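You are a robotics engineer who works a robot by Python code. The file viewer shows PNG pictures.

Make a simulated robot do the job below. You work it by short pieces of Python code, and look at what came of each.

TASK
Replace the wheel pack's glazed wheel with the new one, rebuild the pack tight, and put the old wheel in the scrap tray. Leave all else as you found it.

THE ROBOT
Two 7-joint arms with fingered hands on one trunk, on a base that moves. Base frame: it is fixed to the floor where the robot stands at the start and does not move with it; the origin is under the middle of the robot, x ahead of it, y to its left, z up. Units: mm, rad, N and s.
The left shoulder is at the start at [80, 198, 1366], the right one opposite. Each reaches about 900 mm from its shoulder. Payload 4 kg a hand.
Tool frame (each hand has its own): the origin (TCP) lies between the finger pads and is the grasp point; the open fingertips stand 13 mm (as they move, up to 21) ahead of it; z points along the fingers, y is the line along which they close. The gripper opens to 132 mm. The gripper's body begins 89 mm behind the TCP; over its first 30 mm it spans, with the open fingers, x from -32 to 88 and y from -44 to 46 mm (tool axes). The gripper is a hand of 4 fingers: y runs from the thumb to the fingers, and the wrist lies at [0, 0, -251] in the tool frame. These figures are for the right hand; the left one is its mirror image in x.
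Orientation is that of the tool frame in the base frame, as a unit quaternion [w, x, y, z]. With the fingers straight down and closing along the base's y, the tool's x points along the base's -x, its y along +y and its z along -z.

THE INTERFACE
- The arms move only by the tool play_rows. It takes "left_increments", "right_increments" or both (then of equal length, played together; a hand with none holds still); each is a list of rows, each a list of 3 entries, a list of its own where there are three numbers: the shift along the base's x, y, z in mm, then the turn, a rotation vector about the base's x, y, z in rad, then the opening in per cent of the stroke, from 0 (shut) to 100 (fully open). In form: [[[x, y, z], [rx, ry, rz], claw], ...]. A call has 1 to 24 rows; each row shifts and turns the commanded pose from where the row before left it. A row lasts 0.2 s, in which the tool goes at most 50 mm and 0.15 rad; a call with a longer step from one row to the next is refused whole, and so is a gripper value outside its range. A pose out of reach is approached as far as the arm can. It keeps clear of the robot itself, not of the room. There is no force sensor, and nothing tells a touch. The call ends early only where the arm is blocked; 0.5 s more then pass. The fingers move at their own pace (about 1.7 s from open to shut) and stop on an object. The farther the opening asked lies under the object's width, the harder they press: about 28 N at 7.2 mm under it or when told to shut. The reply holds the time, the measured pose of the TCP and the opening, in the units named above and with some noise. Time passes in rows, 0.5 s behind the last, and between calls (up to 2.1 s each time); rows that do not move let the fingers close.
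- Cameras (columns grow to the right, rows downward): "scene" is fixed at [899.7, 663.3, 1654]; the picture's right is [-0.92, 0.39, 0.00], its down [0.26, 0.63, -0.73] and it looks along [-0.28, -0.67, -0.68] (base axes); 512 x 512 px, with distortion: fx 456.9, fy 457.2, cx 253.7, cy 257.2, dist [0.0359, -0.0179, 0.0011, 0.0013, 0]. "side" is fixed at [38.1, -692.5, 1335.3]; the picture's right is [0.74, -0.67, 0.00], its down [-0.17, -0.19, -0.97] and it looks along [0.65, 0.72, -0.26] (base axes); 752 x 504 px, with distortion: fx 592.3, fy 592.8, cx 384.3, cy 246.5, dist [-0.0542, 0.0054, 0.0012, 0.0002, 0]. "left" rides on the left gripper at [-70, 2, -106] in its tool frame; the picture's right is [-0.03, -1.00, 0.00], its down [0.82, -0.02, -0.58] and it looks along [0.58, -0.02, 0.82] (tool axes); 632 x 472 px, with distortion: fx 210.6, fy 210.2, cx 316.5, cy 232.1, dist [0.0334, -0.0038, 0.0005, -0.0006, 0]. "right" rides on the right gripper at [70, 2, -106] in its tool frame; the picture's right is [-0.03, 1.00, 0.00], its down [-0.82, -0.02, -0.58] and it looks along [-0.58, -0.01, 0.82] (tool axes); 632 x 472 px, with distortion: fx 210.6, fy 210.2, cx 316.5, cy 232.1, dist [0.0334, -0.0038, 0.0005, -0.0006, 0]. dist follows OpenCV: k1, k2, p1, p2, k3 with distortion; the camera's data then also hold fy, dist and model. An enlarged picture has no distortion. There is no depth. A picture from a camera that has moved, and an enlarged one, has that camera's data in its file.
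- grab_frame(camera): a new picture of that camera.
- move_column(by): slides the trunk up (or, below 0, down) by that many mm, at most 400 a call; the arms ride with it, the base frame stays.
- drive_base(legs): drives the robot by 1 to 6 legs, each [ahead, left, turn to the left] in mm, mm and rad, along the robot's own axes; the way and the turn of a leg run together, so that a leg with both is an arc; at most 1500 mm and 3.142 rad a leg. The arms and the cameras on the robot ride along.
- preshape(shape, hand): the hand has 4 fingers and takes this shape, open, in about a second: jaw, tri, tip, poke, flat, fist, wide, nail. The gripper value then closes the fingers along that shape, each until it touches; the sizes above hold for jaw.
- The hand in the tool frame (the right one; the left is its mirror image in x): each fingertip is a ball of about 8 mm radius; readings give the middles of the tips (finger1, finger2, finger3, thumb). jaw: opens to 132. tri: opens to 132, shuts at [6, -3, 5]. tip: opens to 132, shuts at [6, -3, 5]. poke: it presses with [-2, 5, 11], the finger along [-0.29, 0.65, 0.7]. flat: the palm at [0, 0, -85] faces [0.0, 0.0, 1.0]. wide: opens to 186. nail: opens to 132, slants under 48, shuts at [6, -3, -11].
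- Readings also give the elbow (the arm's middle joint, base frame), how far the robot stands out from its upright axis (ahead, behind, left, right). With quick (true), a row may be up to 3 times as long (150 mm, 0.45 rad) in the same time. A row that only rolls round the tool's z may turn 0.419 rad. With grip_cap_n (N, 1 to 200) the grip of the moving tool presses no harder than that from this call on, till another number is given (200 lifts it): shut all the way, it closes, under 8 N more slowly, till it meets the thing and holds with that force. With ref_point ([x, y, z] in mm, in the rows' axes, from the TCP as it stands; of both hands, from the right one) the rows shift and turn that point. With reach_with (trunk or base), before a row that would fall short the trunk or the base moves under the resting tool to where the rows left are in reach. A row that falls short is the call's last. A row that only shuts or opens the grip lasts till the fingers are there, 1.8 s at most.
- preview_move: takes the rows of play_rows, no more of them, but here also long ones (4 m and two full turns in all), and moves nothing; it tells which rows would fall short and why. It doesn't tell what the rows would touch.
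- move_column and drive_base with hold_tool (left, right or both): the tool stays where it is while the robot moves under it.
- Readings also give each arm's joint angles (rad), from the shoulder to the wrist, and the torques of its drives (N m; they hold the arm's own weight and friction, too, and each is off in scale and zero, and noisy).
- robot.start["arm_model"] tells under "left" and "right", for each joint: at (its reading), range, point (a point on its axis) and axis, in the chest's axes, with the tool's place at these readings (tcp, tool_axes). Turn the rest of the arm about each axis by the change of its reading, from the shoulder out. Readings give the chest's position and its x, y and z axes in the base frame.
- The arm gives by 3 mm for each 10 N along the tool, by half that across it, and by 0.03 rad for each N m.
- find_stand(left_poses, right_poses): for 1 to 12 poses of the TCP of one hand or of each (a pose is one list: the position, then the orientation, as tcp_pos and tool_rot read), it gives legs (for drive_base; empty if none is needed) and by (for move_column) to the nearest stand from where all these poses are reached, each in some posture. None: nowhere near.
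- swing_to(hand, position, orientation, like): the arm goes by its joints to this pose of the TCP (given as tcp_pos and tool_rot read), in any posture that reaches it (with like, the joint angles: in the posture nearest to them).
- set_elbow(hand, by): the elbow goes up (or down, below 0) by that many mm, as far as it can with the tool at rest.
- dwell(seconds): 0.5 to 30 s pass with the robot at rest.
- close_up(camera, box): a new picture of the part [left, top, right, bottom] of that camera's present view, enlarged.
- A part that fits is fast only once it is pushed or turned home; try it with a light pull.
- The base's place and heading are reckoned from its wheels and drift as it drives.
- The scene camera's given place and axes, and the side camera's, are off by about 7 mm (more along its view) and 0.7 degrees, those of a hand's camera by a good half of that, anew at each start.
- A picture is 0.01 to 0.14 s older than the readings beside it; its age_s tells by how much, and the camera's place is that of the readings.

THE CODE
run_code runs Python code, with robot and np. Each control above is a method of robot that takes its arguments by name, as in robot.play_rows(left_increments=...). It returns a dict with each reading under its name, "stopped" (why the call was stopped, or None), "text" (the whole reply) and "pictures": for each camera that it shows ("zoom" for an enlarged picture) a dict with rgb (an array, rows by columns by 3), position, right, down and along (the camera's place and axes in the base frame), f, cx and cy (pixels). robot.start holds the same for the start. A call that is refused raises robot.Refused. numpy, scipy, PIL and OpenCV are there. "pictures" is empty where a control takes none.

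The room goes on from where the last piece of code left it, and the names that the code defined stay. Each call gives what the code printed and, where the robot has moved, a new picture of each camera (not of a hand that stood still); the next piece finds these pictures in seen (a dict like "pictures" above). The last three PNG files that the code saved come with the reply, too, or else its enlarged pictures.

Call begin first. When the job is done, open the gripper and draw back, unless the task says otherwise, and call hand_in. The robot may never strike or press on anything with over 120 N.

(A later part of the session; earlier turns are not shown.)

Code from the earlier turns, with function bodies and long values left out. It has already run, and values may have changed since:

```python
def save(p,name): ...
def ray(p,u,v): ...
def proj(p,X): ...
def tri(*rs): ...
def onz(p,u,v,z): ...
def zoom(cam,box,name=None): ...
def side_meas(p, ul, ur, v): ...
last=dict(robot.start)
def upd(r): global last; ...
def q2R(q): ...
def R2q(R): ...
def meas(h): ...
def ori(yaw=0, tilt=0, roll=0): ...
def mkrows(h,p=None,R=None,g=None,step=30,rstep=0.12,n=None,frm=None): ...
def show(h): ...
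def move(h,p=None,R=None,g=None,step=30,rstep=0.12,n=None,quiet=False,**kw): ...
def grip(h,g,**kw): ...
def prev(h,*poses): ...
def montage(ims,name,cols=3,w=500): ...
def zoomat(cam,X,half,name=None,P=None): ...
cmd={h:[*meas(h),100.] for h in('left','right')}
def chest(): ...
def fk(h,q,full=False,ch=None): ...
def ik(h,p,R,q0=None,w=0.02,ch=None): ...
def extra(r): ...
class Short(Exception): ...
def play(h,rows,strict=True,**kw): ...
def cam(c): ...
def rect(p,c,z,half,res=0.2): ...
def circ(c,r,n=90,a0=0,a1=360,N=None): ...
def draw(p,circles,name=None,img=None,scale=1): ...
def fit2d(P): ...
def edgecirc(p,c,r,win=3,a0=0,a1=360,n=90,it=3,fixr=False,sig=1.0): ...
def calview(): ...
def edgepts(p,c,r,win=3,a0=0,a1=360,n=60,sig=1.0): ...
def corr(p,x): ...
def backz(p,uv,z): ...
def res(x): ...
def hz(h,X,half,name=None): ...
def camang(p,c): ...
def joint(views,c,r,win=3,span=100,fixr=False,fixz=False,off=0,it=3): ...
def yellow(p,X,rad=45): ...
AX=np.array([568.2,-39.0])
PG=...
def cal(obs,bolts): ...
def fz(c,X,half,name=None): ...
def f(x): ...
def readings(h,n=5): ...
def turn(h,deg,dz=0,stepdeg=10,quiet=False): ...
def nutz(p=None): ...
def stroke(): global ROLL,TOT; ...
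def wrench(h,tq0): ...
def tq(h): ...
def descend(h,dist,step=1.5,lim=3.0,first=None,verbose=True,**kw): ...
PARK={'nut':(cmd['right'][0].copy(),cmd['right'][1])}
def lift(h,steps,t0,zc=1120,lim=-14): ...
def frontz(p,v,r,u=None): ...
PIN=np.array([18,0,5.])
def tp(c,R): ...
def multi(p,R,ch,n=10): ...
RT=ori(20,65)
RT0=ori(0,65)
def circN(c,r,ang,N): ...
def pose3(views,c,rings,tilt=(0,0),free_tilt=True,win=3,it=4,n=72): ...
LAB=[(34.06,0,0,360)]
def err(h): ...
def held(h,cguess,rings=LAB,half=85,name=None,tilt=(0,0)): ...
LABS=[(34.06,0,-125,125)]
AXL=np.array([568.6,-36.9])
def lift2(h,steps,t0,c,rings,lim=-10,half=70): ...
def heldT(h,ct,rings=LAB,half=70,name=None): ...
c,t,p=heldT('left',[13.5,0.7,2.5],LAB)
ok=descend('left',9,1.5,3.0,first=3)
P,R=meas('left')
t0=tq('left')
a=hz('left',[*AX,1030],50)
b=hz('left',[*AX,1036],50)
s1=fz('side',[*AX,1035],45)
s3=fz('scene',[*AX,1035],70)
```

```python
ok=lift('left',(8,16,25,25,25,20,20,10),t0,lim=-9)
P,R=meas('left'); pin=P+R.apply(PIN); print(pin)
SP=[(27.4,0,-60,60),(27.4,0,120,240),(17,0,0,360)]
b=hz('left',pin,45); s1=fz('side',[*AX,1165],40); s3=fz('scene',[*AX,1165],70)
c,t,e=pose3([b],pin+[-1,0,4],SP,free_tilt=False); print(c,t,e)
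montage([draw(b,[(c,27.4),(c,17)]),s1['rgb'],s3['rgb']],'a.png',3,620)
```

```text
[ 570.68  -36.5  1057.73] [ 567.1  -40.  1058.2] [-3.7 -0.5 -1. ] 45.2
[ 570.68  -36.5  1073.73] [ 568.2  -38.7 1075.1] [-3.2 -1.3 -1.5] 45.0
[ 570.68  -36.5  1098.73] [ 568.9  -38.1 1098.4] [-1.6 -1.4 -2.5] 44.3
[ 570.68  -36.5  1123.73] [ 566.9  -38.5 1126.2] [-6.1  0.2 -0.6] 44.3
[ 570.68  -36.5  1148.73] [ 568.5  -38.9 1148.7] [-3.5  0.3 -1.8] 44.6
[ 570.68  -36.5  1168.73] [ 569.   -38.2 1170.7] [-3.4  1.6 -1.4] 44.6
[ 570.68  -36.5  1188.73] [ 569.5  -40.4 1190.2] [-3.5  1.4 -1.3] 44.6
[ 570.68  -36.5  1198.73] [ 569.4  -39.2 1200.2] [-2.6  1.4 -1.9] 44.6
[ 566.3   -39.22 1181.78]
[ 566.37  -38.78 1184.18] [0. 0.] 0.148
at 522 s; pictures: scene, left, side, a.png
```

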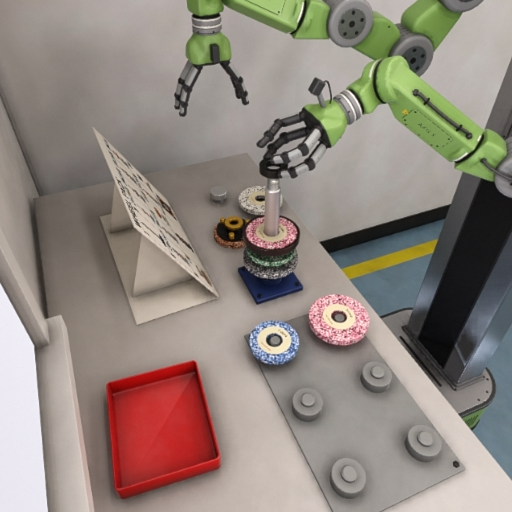

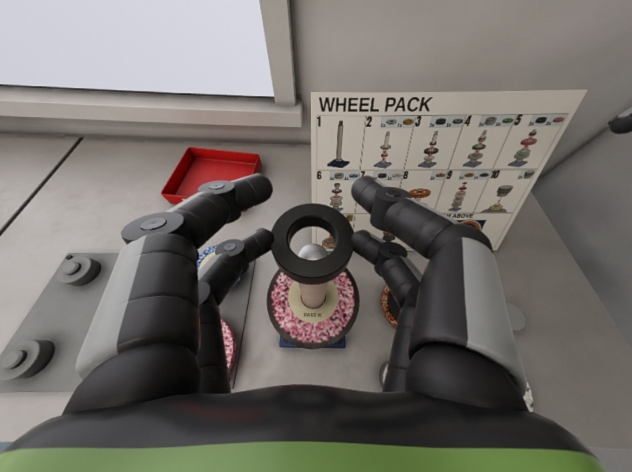

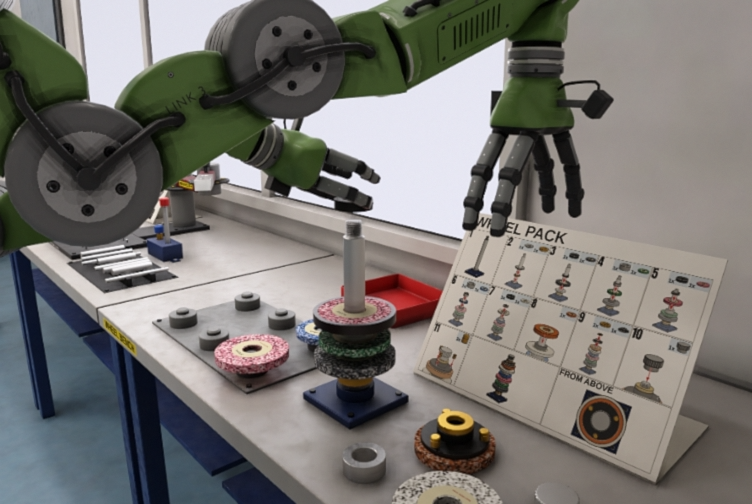

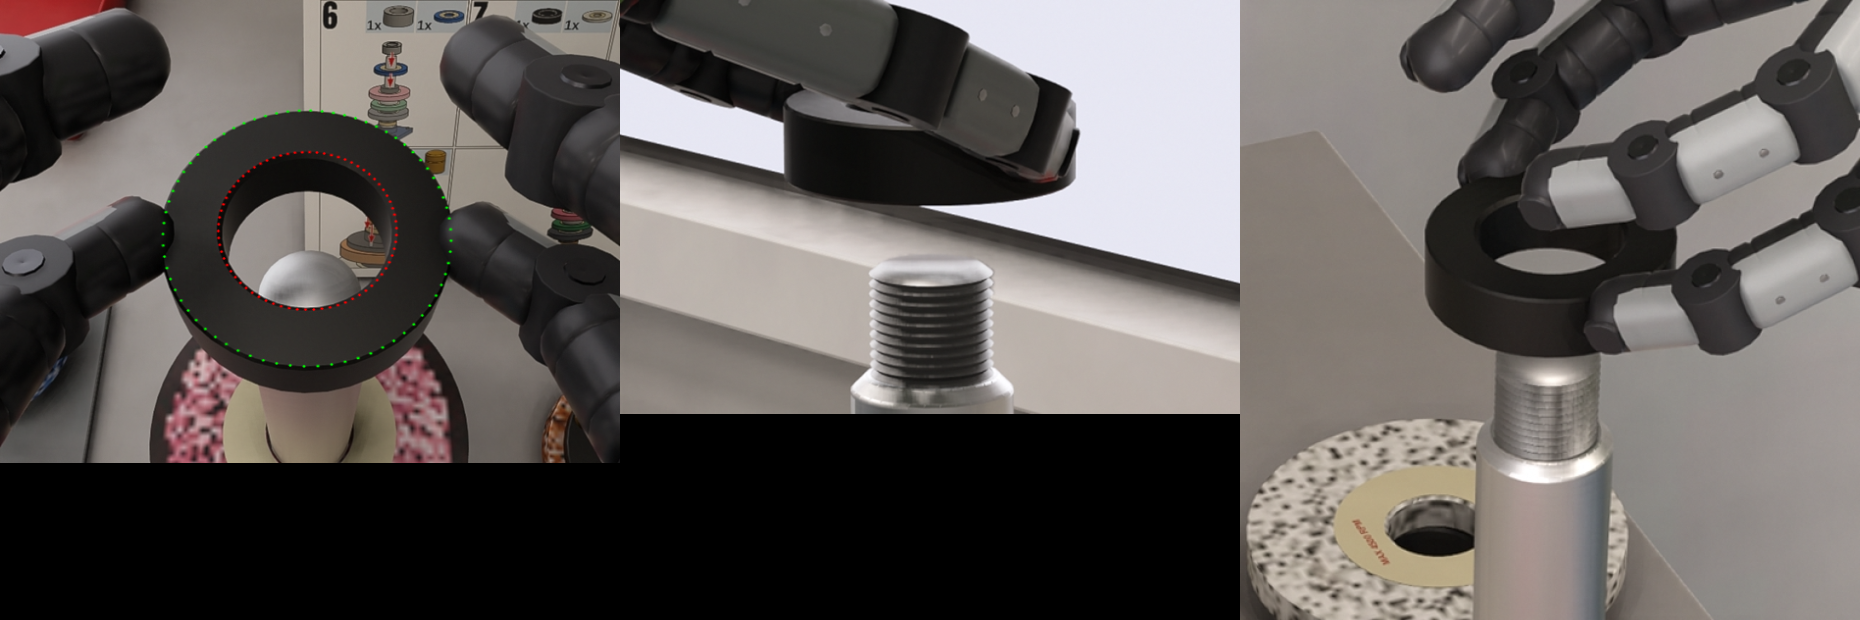

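```python
path=[(tp([570,150,1185],RT0),RT0),(tp([540,230,1080],RT),RT),(tp(PG['P4']+[1,2,40],RT),RT),(tp(PG['P4']+[1,2,10],RT),RT)]
print(prev('left',*path))
move('left',cmd['left'][0]+[0,0,5],step=5)
move('left',*path[0],step=20); move('left',*path[1],step=20,rstep=0.06); move('left',*path[2],step=15)
P,R=meas('left'); pin=P+R.apply(PIN)
b=hz('left',pin,45); c,t,e=pose3([b],pin+[0,0,2.5],SP,free_tilt=False); print(pin,c,t,e)
s1=fz('side',PG['P4']+[0,0,25],45); s3=fz('scene',PG['P4']+[0,0,25],70)
W=c+[1.5,0.5,1.3]
montage([draw(b,[(c,27.4),(c,17)]),draw(s1,[(W,27.4),(PG['P4'],28)]),draw(s3,[(W,27.4),(PG['P4'],28)])],'a.png',3,620)
```

```text
every row is in reach
left fingertips at the last pose, as now bent (base frame): [[496.0, 324.0, 936.0], [481.0, 321.0, 903.0], [504.0, 260.0, 903.0], [517.0, 268.0, 936.0]]
left pos [ 568.3  -39.6 1204.5] err [-2.38 -3.1   0.77] roterr(deg) [-0.    0.07  0.  ] w 44.6 q [-0.742, -0.457, 1.255, 1.326, 2.014, 1.443, -1.323]
left pos [ 571.6  148.3 1204.9] err [-1.48 -1.7   1.47] roterr(deg) [-0.1   0.07 -0.06] w 44.6 q [-0.187, -0.785, 1.269, 1.674, 2.608, 1.22, -1.723]
left pos [ 541.   230.4 1100.7] err [-1.89 -0.65  2.27] roterr(deg) [-0.15 -0.25 -0.19] w 44.6 q [-0.182, -0.808, 1.002, 1.677, 2.236, 1.045, -1.183]
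left pos [495.6 294.1 953.4] err [-1.29 -0.05  2.97] roterr(deg) [-0.15 -0.25 -0.19] w 44.6 q [0.094, -0.785, 0.695, 1.531, 2.386, 0.443, -0.965]
[492.79 293.01 934.96] [495.05 293.31 936.38] [0. 0.] 0.108
at 530 s; pictures: scene, left, side, a.png
```

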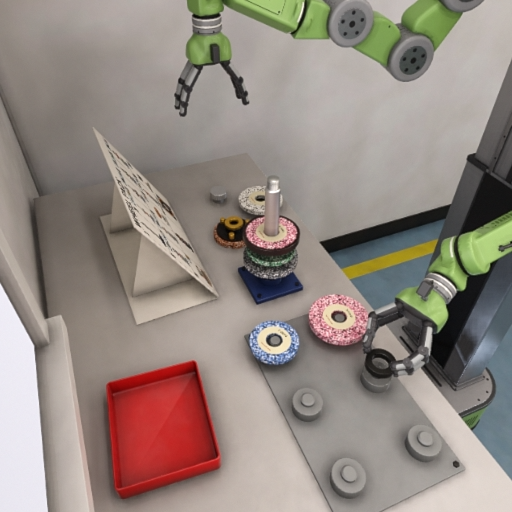

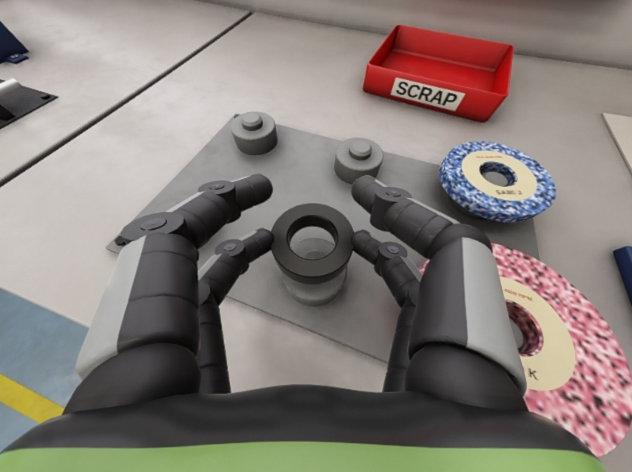

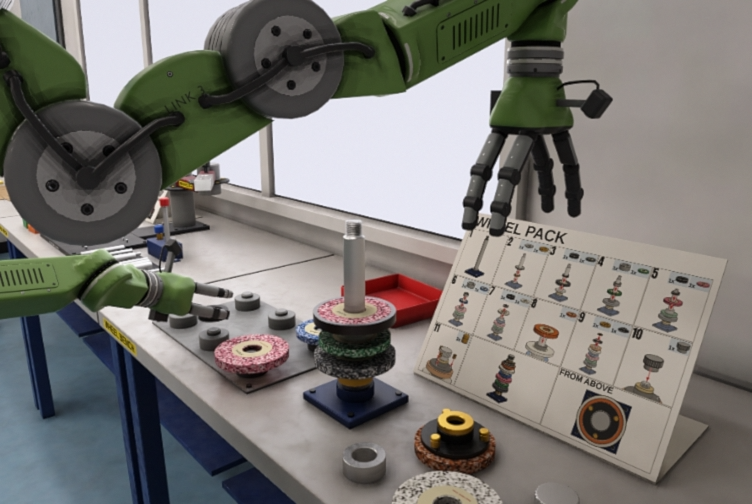

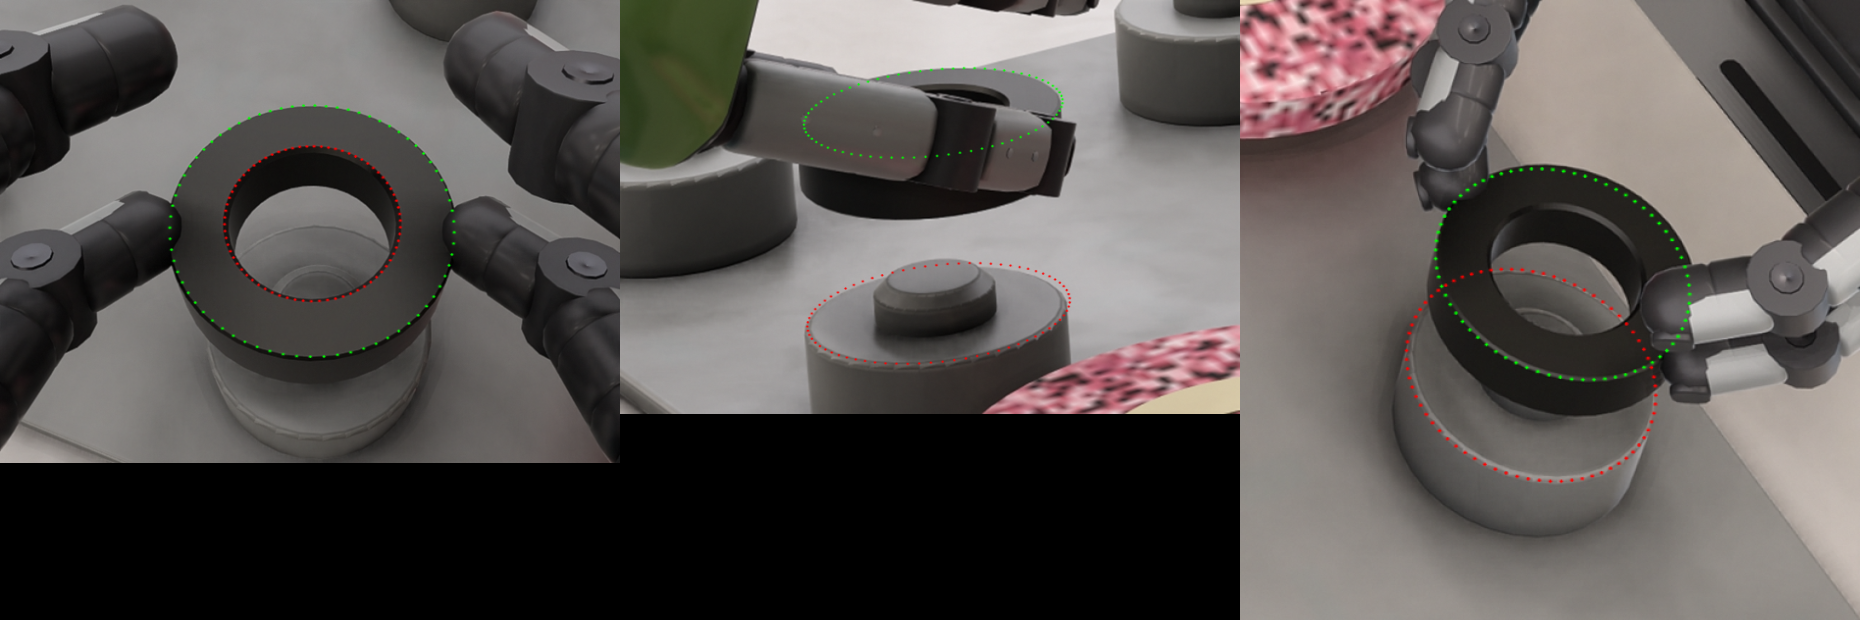

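```python
move('left',cmd['left'][0]+[-3.3,-2,-18],step=4)
ok=descend('left',18,1.5,2.5,first=3); print(ok)
s1=fz('side',PG['P4']+[0,0,10],45)
P,R=meas('left'); print(P+R.apply(PIN))
if ok and (P+R.apply(PIN))[2]<908:
    move('left',cmd['left'][0]+[0,0,0.8],quiet=True)
    PARK['B1']=(cmd['left'][0].copy(),cmd['left'][1])
    grip('left',58)
    move('left',cmd['left'][0]+[0,0,40],step=10)
    b=hz('left',PG['P4']+[0,0,16],45); print(pose3([b],PG['P4']+[0,0,15],SP,free_tilt=False))
    s2=fz('side',PG['P4']+[0,0,10],45)
    montage([s1['rgb'],s2['rgb'],b['rgb']],'a.png',3,620)
```

```text
left pos [491.5 290.3 934. ] err [-2.09 -1.85  1.57] roterr(deg) [-0.03 -0.06 -0.23] w 44.6 q [0.084, -0.744, 0.623, 1.515, 2.299, 0.412, -0.853]
z 927.9 err [-1.59 -2.45  1.37] F [ 0.7 -0.  -0.9]
z 926.4 err [-1.99 -1.05  2.07] F [ 0.2 -0.1 -0.2]
z 924.9 err [-0.99 -0.25  2.97] F [-0.3 -0.7  0.4]
z 923.4 err [-2.99 -1.55  1.07] F [-0.3  0.1  0.1]
z 921.9 err [-1.89 -0.35  1.37] F [-0.4 -0.4  0.1]
z 920.4 err [-1.69 -1.65  1.97] F [-0.9 -0.7  0.6]
z 918.9 err [-1.59 -2.95  2.87] F [-0.1 -0.1  2.6]
True
[489.18 288.13 903.36]
left w 75.7 tips [[-18.3, 45.8, 4.4], [17.2, 45.9, 5.3], [18.5, -46.3, 4.6], [-17.4, -45.4, 4.3]]
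left pos [491.4 290.1 962.7] err [-2.19 -2.05  2.97] roterr(deg) [-0.08 -0.13 -0.12] w 76.5 q [0.079, -0.819, 0.717, 1.559, 2.377, 0.475, -0.97]
(array([489.3 , 290.05, 906.56]), array([0., 0.]), 0.067)
at 540 s; pictures: scene, left, side, a.png
```

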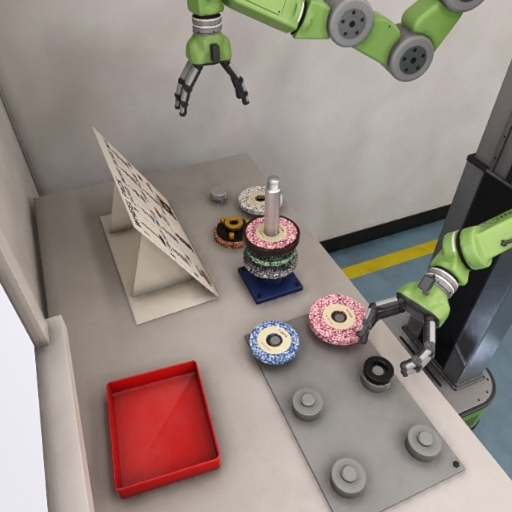

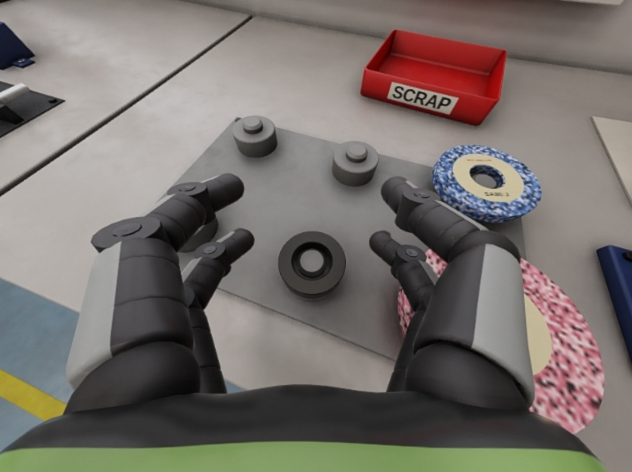

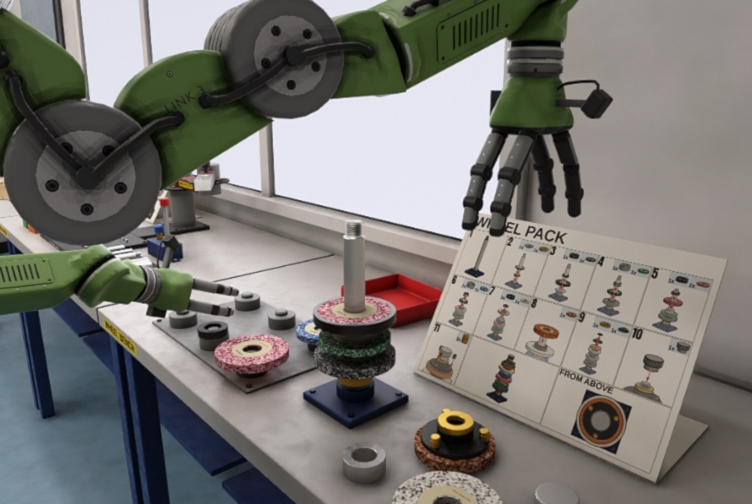

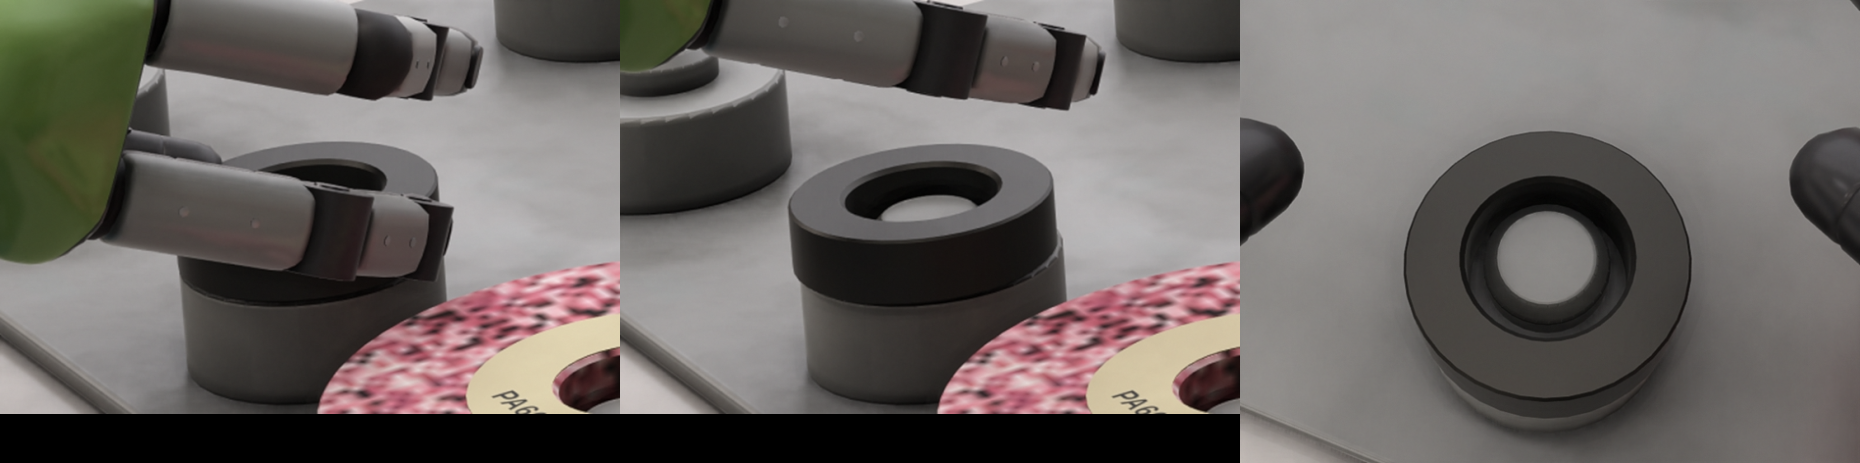

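```python
move('left',tp([540,230,1080],RT),RT,step=20); move('left',tp([570,150,1185],RT0),RT0,step=25,rstep=0.08)
upd(robot.preshape(shape='wide',hand='left')); grip('left',77)
move('left',tp([*AXL,1185],RT0),RT0); move('left',tp([*AXL,1040],RT0),RT0,step=15)
PL=LABS+[(62.3,-0.5,-130,130)]
a=hz('left',[*AX,1015],75); c,t,e=pose3([a],[565.5,-38.5,1014.5],PL); print(c,t,e)
t0=tq('left')
move('left',tp([AXL[0]+0.7,AXL[1]+0.3,1006.3],RT0),RT0,step=6); print(wrench('left',t0)); t0=tq('left')
P,R=meas('left'); print('pin',P+R.apply(PIN))
b=hz('left',[*AX,1015],80); c,t,e=pose3([b],[565.5,-38.5,1014.5],PL); print(c,t,e)
s1=fz('side',[*AX,1075],105); s3=fz('scene',[*AX,1075],110)
montage([a['rgb'],b['rgb'],s1['rgb'],s3['rgb']],'a.png',2,700)
```

```text
left pos [ 542.4  229.8 1099.5] err [-0.49 -1.25  1.07] roterr(deg) [ 0.02 -0.12 -0.06] w 76.5 q [-0.182, -0.817, 1.016, 1.669, 2.232, 1.044, -1.18]
left pos [ 572.5  147.8 1205.2] err [-0.58 -2.2   1.77] roterr(deg) [0.13 0.   0.22] w 76.5 q [-0.188, -0.785, 1.274, 1.667, 2.604, 1.216, -1.721]
left w 137.5 tips [[-16.7, 77.6, 2.7], [17.8, 77.4, 4.4], [17.8, -76.6, 4.3], [-18.0, -77.9, 2.3]]
left pos [ 571.8  -39.1 1206.2] err [ 0.12 -2.2   2.77] roterr(deg) [0.04 0.07 0.16] w 141.5 q [-0.737, -0.442, 1.243, 1.33, 2.018, 1.443, -1.332]
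left pos [ 569.2  -37.9 1060.7] err [-2.48 -1.    2.27] roterr(deg) [0.04 0.07 0.16] w 141.5 q [-0.738, -0.426, 0.937, 1.258, 1.993, 1.124, -0.935]
[ 565.64  -37.91 1016.1 ] [-0.24  0.43] 0.077
left pos [ 571.2  -38.1 1026.5] err [-1.18 -1.5   1.77] roterr(deg) [0.04 0.07 0.16] w 141.5 q [-0.735, -0.394, 0.862, 1.215, 1.967, 1.054, -0.834]
[-0.36 -0.07  0.72]
pin [ 568.1   -38.1  1008.08]
[ 565.08  -39.07 1015.58] [-0.29  0.26] 0.079
at 553 s; pictures: scene, left, side, a.png
```

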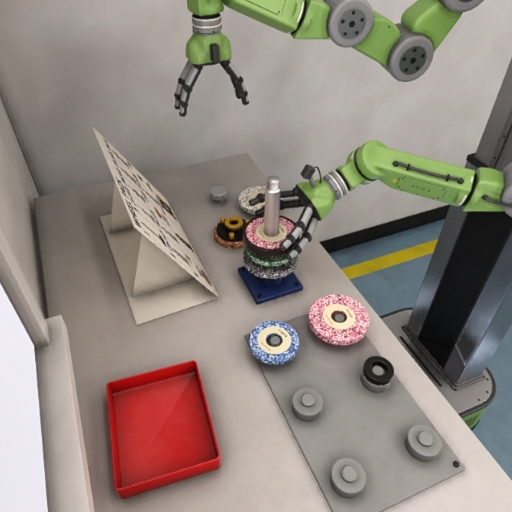

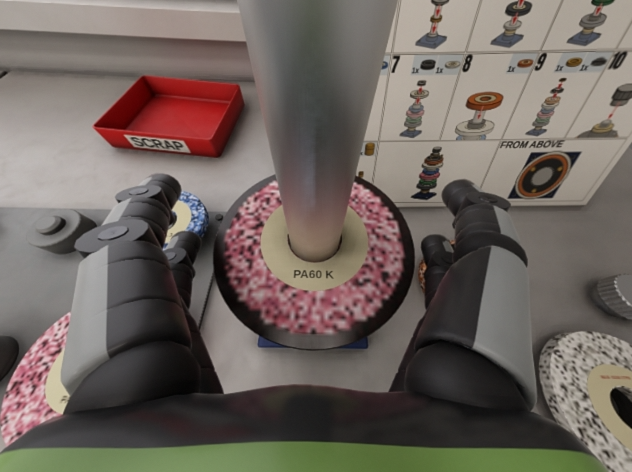

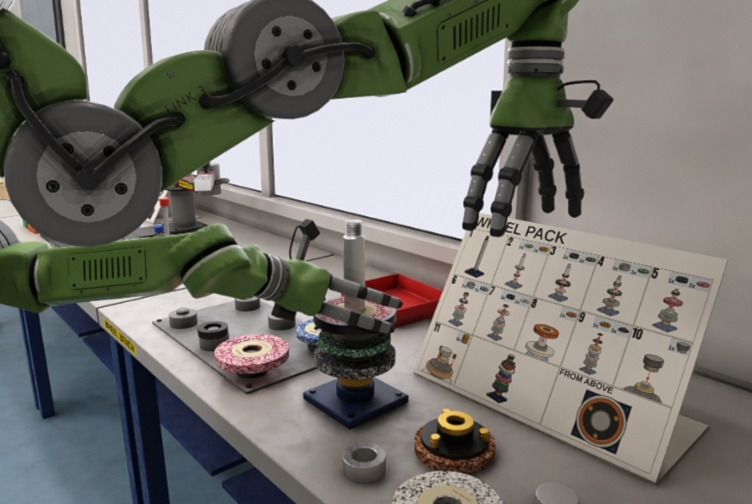

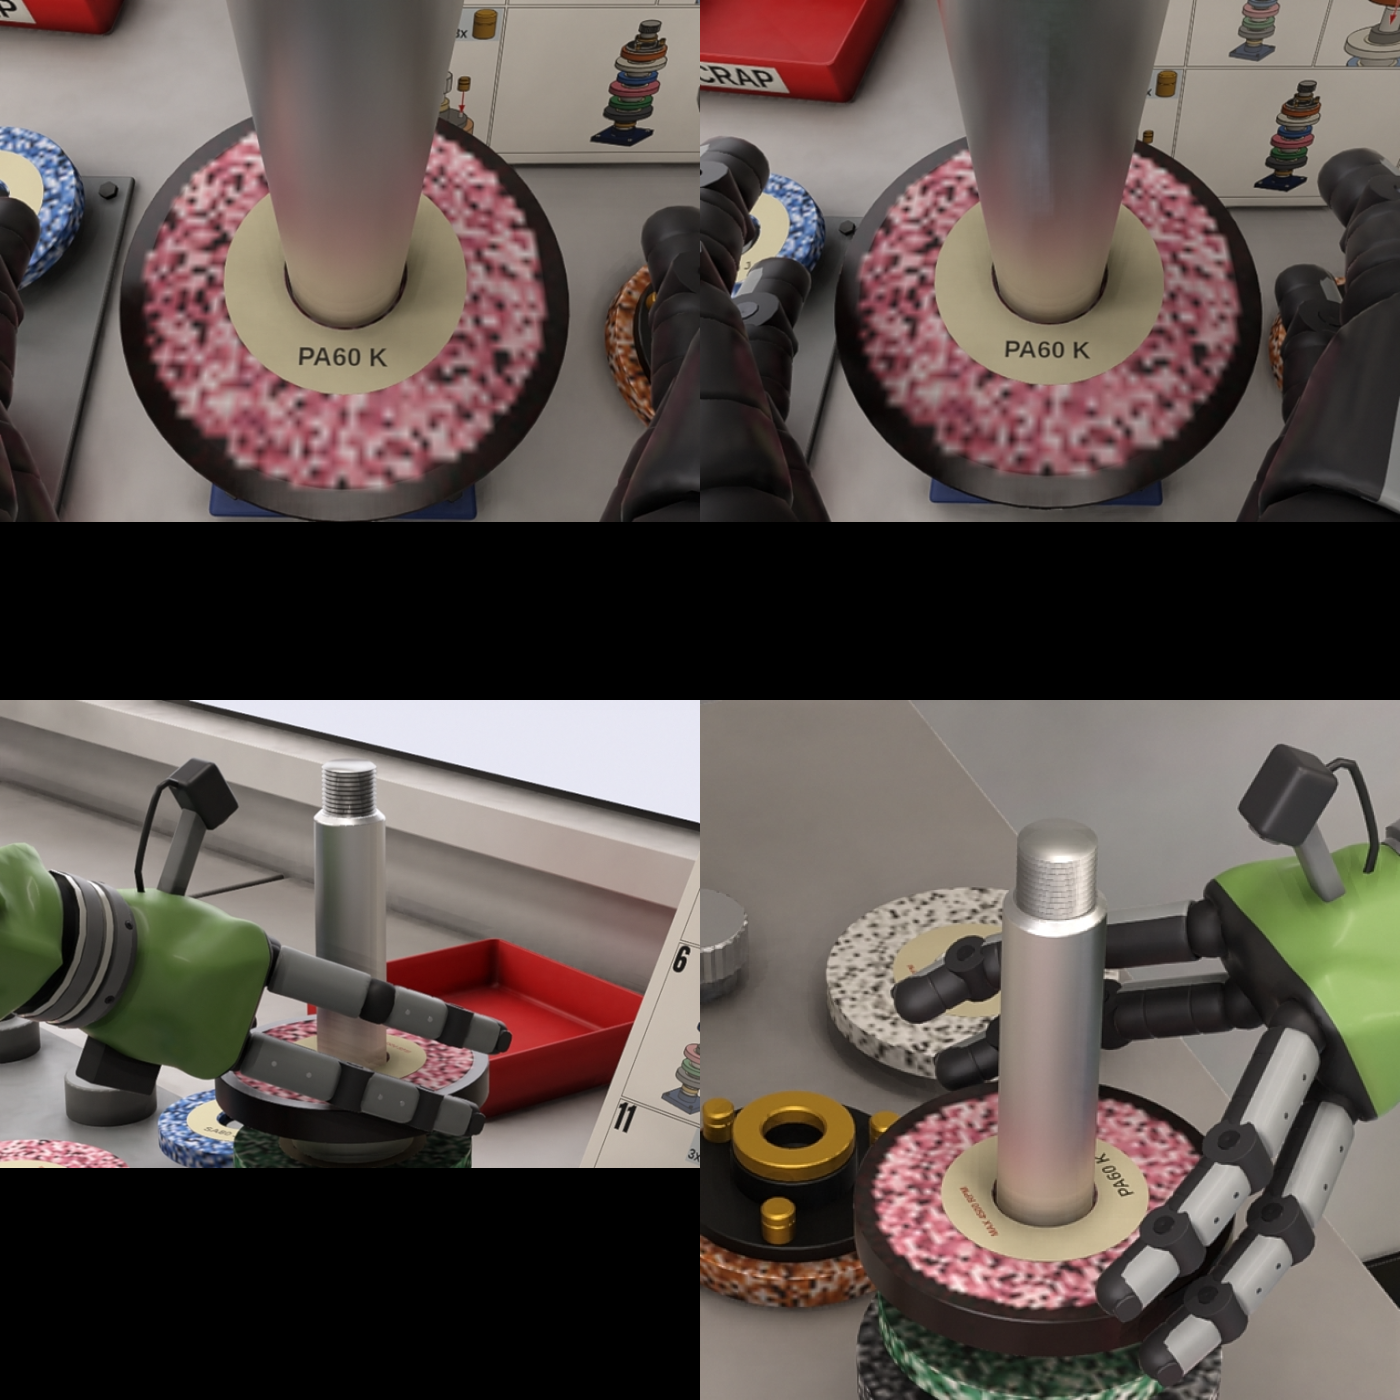

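```python
grip('left',60,grip_cap_n=200); upd(robot.dwell(seconds=1.5)); print(last['left_fingertips'],wrench('left',t0))
ok,c,p=lift2('left',(3,4,8),t0,c,PL,lim=-11,half=80)
s1=fz('side',[*AX,1030],60)
if ok: ok,c,p=lift2('left',(15,20,25,25,25,20,20,10),t0,c,PL,lim=-11,half=80)
s2=fz('side',[*AX,1160],60); s3=fz('side',[*AX,1000],50)
montage([p['rgb'],s1['rgb'],s2['rgb'],s3['rgb']],'a.png',2,700)
```

```text
left w 112.3 tips [[-18.0, 64.2, 5.3], [17.5, 65.3, 3.3], [18.2, -65.8, 4.4], [-17.8, -63.5, 4.7]]
[[-18.0, 64.2, 5.3], [17.9, 66.1, 5.0], [17.4, -66.1, 5.2], [-17.8, -63.5, 4.7]] [ 0.92 -1.33 -0.29]
[ 572.38  -36.6  1027.73] [ 569.8  -38.6 1027.9] [ 3.7 -1.8 -5.6] 112.8
held c [ 567.09  -37.74 1016.2 ] tilt [-0.13  0.32] res 0.096 in tool [11.74  0.86  2.53]
[ 572.38  -36.6  1031.73] [ 570.9  -37.5 1031.4] [ 0.9 -2.4 -4.4] 112.8
held c [ 565.76  -37.09 1019.48] tilt [-0.22  0.56] res 0.111 in tool [12.98  0.41  0.4 ]
[ 572.38  -36.6  1039.73] [ 571.1  -38.3 1040.7] [-2.6 -1.9 -4. ] 112.8
held c [ 565.87  -39.03 1027.7 ] tilt [-0.24  0.56] res 0.086 in tool [13.99 -0.72  0.8 ]
[ 572.38  -36.6  1054.73] [ 570.9  -38.9 1055.9] [-1.7 -1.8 -3.7] 112.7
held c [ 565.32  -38.21 1042.31] tilt [-0.36  0.51] res 0.095 in tool [14.67  0.69  0.71]
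[ 572.38  -36.6  1074.73] [ 571.1  -38.2 1076. ] [ 0.5 -2.5 -5.1] 112.7
held c [ 564.38  -39.16 1062.3 ] tilt [-0.29  0.4 ] res 0.101 in tool [15.26 -0.95 -0.28]
[ 572.38  -36.6  1099.73] [ 569.7  -38.  1099.7] [ 1.7 -1.9 -5.1] 112.4
held c [ 565.75  -37.81 1086.55] tilt [-0.45  0.45] res 0.106 in tool [13.58  0.19  2.  ]
[ 572.38  -36.6  1124.73] [ 570.   -39.6 1126.5] [-0.7  0.2 -3.7] 112.6
held c [ 565.29  -37.98 1111.46] tilt [-0.33  0.5 ] res 0.111 in tool [15.62  1.62  2.11]
[ 572.38  -36.6  1149.73] [ 570.3  -38.2 1153.2] [ 0.1 -1.3 -4.3] 112.8
held c [ 566.43  -38.81 1136.95] tilt [-0.24  0.39] res 0.1 in tool [16.36 -0.61  3.38]
[ 572.38  -36.6  1169.73] [ 570.2  -37.3 1172.1] [-0.4  0.3 -4. ] 112.9
held c [ 565.37  -38.12 1155.02] tilt [-0.34  0.45] res 0.087 in tool [17.51 -0.82  2.86]
[ 572.38  -36.6  1189.73] [ 571.3  -38.9 1191.9] [ 0.2  0.3 -3.9] 112.9
held c [ 566.24  -38.23 1176.33] tilt [-0.2   0.56] res 0.102 in tool [16.25  0.67  2.02]
[ 572.38  -36.6  1199.73] [ 570.9  -37.7 1201.4] [-1.   0.8 -3.8] 112.9
held c [ 566.42  -37.89 1186.62] tilt [-0.36  0.62] res 0.11 in tool [15.28 -0.19  2.21]
at 572 s; pictures: scene, left, side, a.png
```

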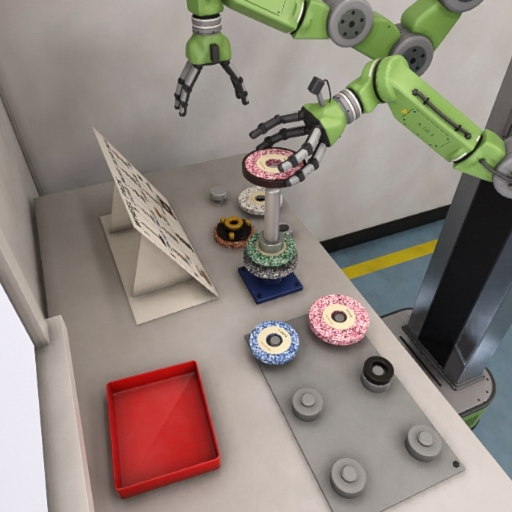

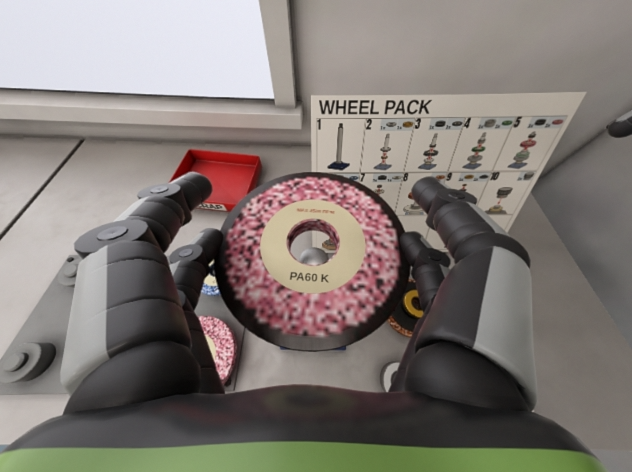

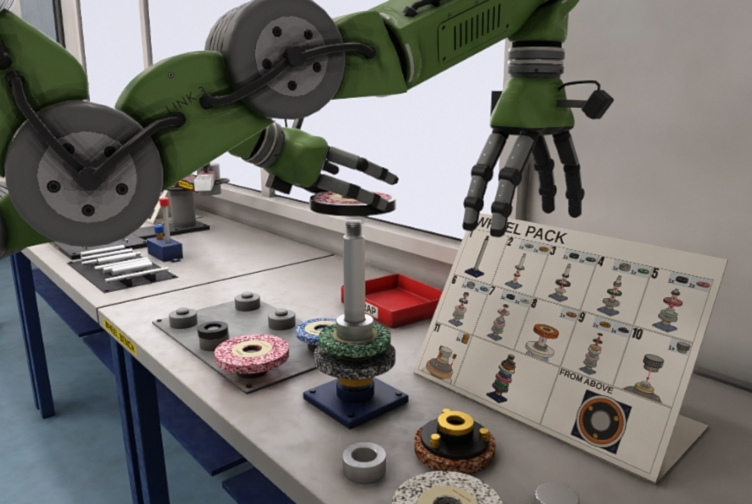

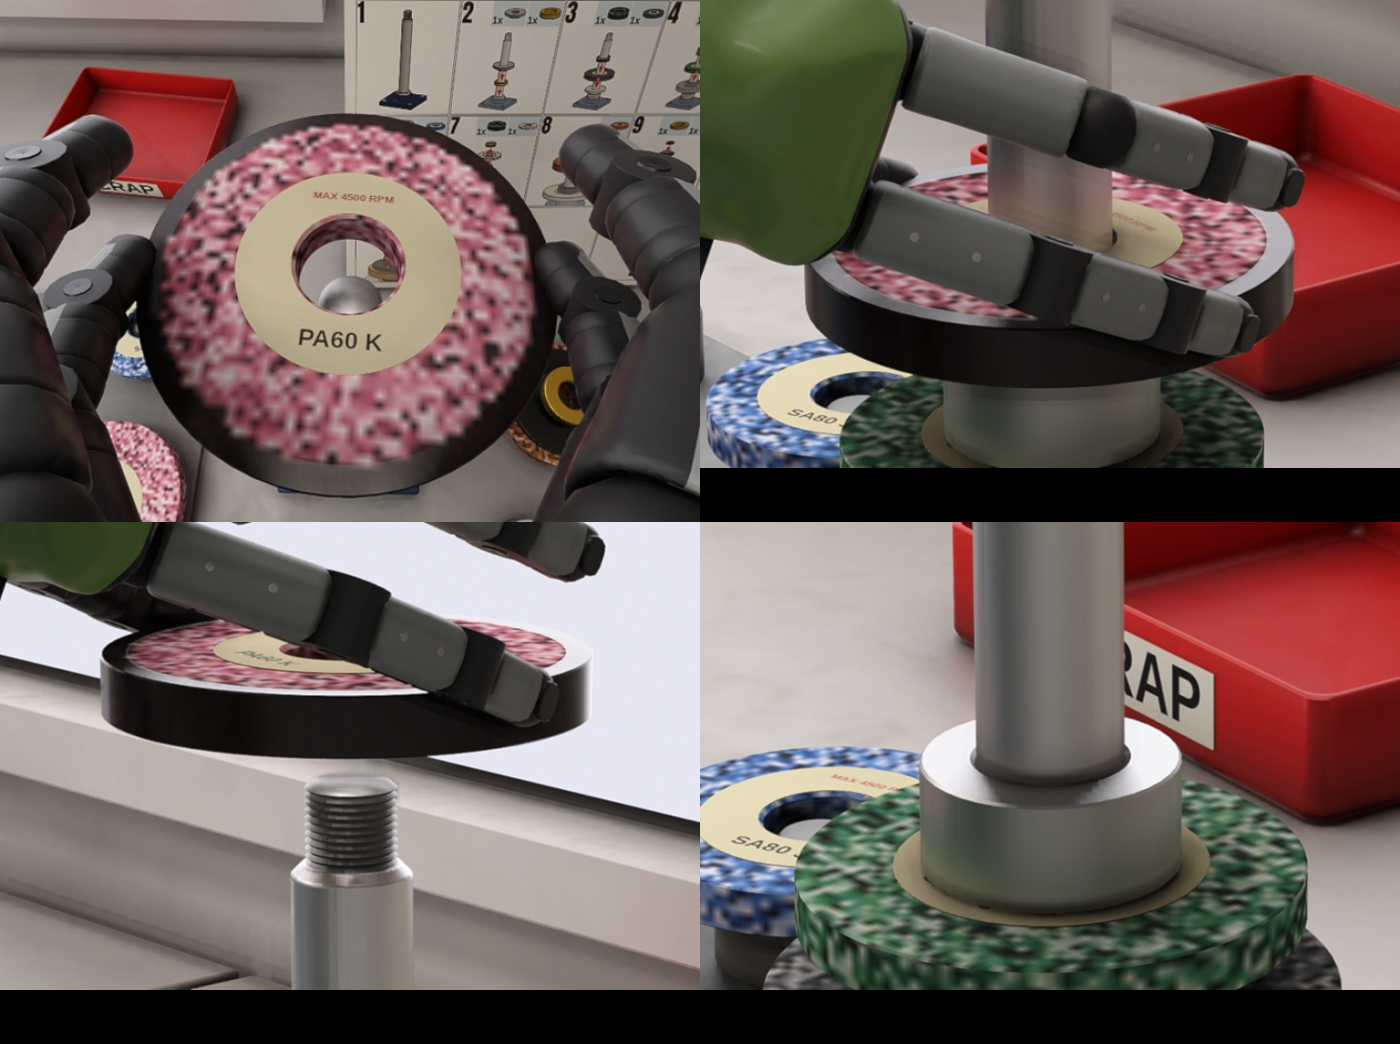

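```python
path=[(tp([570,150,1186],RT0),RT0),(tp([630,280,1080],RT),RT),(tp(PG['P2']+[2,2,40],RT),RT),(tp(PG['P2']+[2,2,8],RT),RT)]
print(prev('left',*path))
move('left',cmd['left'][0]+[0,0,5],step=5)
move('left',*path[0],step=18); move('left',*path[1],step=18,rstep=0.05); move('left',*path[2],step=15)
c,t,p=heldT('left',[15.3,0,2.2],LAB,80)
W=c+[1.5,0.5,1.3]
s1=fz('side',PG['P2']+[0,0,25],65); s3=fz('scene',PG['P2']+[0,0,25],80)
montage([p['rgb'],draw(s1,[(W,34),(PG['P2'],28)]),draw(s3,[(W,34),(PG['P2'],28)])],'a.png',3,620)
```

```text
every row is in reach
left fingertips at the last pose, as now bent (base frame): [[636.0, 357.0, 935.0], [621.0, 353.0, 903.0], [666.0, 231.0, 903.0], [680.0, 237.0, 936.0]]
left pos [ 570.9  -37.8 1206.1] err [-1.48 -1.2   1.37] roterr(deg) [0.04 0.07 0.16] w 112.9 q [-0.737, -0.442, 1.237, 1.34, 2.018, 1.449, -1.339]
left pos [ 571.7  149.1 1207.6] err [-1.38 -0.9   3.17] roterr(deg) [-0.    0.07 -0.  ] w 112.9 q [-0.182, -0.778, 1.255, 1.679, 2.616, 1.213, -1.73]
left pos [ 633.9  281.1 1099.5] err [1.01 0.05 1.07] roterr(deg) [-0.02 -0.12 -0.22] w 112.9 q [0.021, -0.492, 0.993, 1.377, 2.48, 0.939, -1.382]
left pos [647.1 294.4 951.8] err [-0.99 -0.15  1.37] roterr(deg) [ 0.08 -0.11 -0.16] w 112.8 q [0.056, -0.265, 0.63, 1.122, 2.363, 0.515, -0.977]
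held c [643.83 292.63 935.35] tilt [-0.91  0.6 ] res 0.089 in tool [16.47 -0.56  3.58]
at 580 s; pictures: scene, left, side, a.png
```

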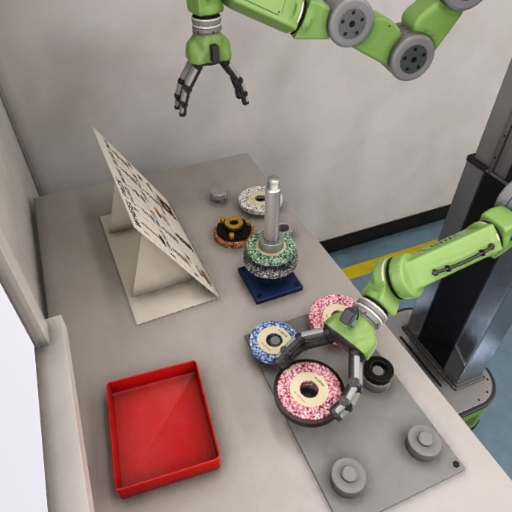

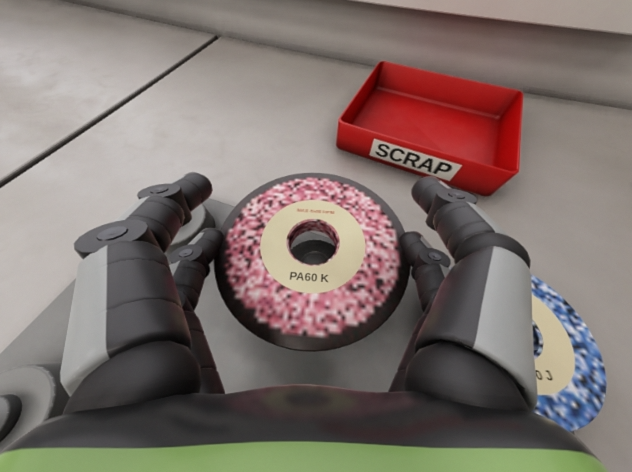

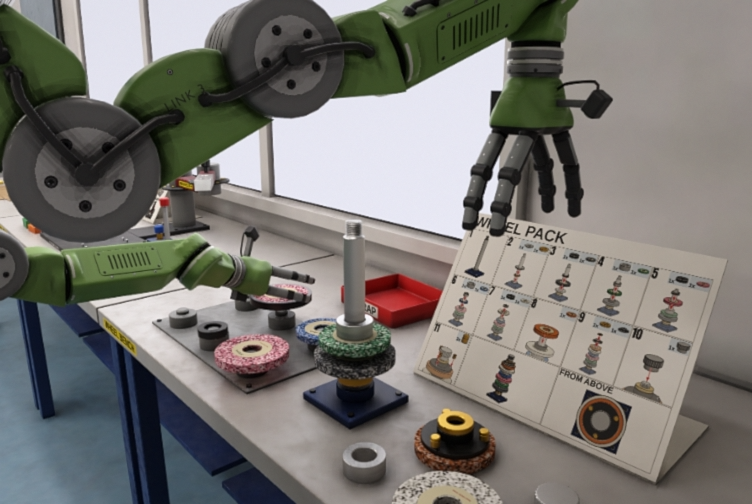

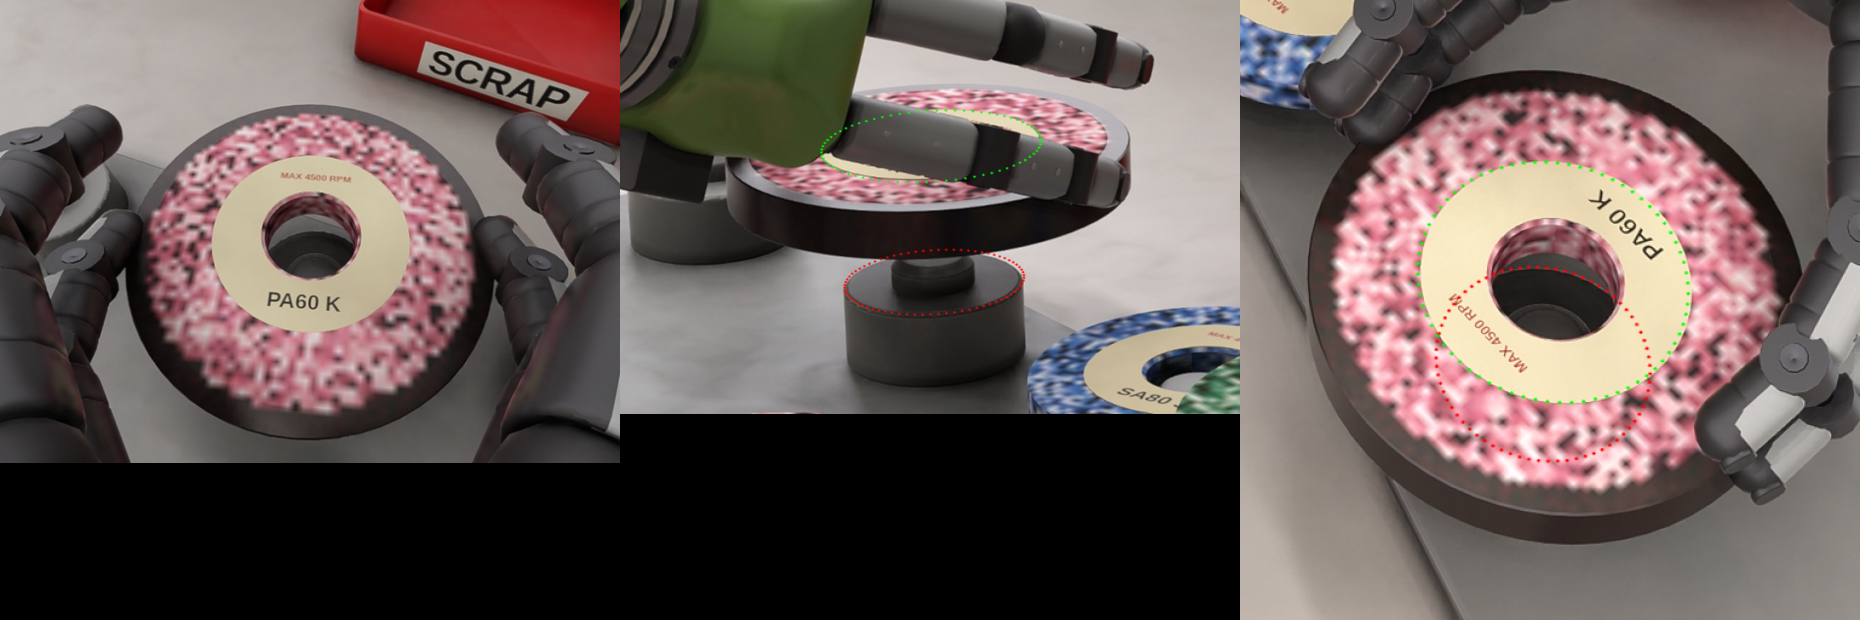

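```python
move('left',cmd['left'][0]+[-2.3,-1.2,-17],step=4)
ok=descend('left',18,1.5,4.0,first=3); print(ok)
c,t,p=heldT('left',[16,0,3],LAB,80)
if ok and c[2]<909:
    move('left',cmd['left'][0]+[0,0,0.5],quiet=True)
    PARK['old']=(cmd['left'][0].copy(),cmd['left'][1])
    grip('left',74)
    move('left',cmd['left'][0]+[0,0,60],step=10)
    p=hz('left',PG['P2']+[0,0,16],80); print(pose3([p],c,LAB))
    move('left',tp([560,200,980],RT),RT,step=20,g=77); move('left',tp([495.2,151,940],RT),RT,step=20)
    b=hz('left',[494,151,907],85); c,t,e=pose3([b],[493.5,151,907],LAB); print(c,t,e)
    montage([p['rgb'],b['rgb']],'a.png',2,620)
```

```text
left pos [644.7 293.3 936.3] err [-1.09 -0.05  2.87] roterr(deg) [-0.01  0.04 -0.07] w 112.8 q [0.054, -0.239, 0.576, 1.105, 2.313, 0.478, -0.899]
z 928.9 err [0.01 0.45 2.87] F [ 1.7  0.6 -1.2]
z 927.4 err [-0.49  0.55  1.27] F [ 1.   0.3 -0.7]
z 925.9 err [-1.09 -0.15  1.57] F [ 0.5  0.2 -0.3]
z 924.4 err [-1.99 -0.25  1.77] F [0.3 0.1 0. ]
z 922.9 err [-1.09  0.45  4.37] F [-0.9 -0.4  0.5]
z 921.4 err [-1.19  0.35  1.97] F [ 0.5  0.4 -0.4]
z 919.9 err [-1.19  0.85  2.87] F [-0.7 -0.8  2.3]
z 918.4 err [-1.69 -0.85  4.17] F [1.3 2.2 6.5]
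True
held c [639.28 291.14 906.87] tilt [-0.45  0.1 ] res 0.074 in tool [16.38  0.36  2.06]
left w 135.5 tips [[-17.9, 76.3, 4.6], [18.5, 77.9, 3.6], [17.2, -76.5, 3.0], [-18.4, -77.0, 3.8]]
left pos [643.4 293.  982.9] err [-2.39 -0.35  3.97] roterr(deg) [-0.02 -0.12 -0.22] w 135.5 q [0.052, -0.335, 0.73, 1.166, 2.424, 0.592, -1.087]
(array([641.95, 291.47, 906.95]), array([-0.71,  0.11]), 0.063)
left pos [ 561.4  200.4 1002. ] err [-1.49 -0.65  3.57] roterr(deg) [ 0.04 -0.21 -0.07] w 142.8 q [-0.272, -0.593, 0.759, 1.457, 2.049, 0.899, -0.826]
left pos [497.3 151.4 963.1] err [-0.79 -0.65  4.67] roterr(deg) [ 0.   -0.22 -0.23] w 142.8 q [-0.552, -0.66, 0.66, 1.499, 1.765, 1.094, -0.539]
[494.48 151.76 906.82] [-0.53 -0.2 ] 0.078
at 595 s; pictures: scene, left, side, a.png
```

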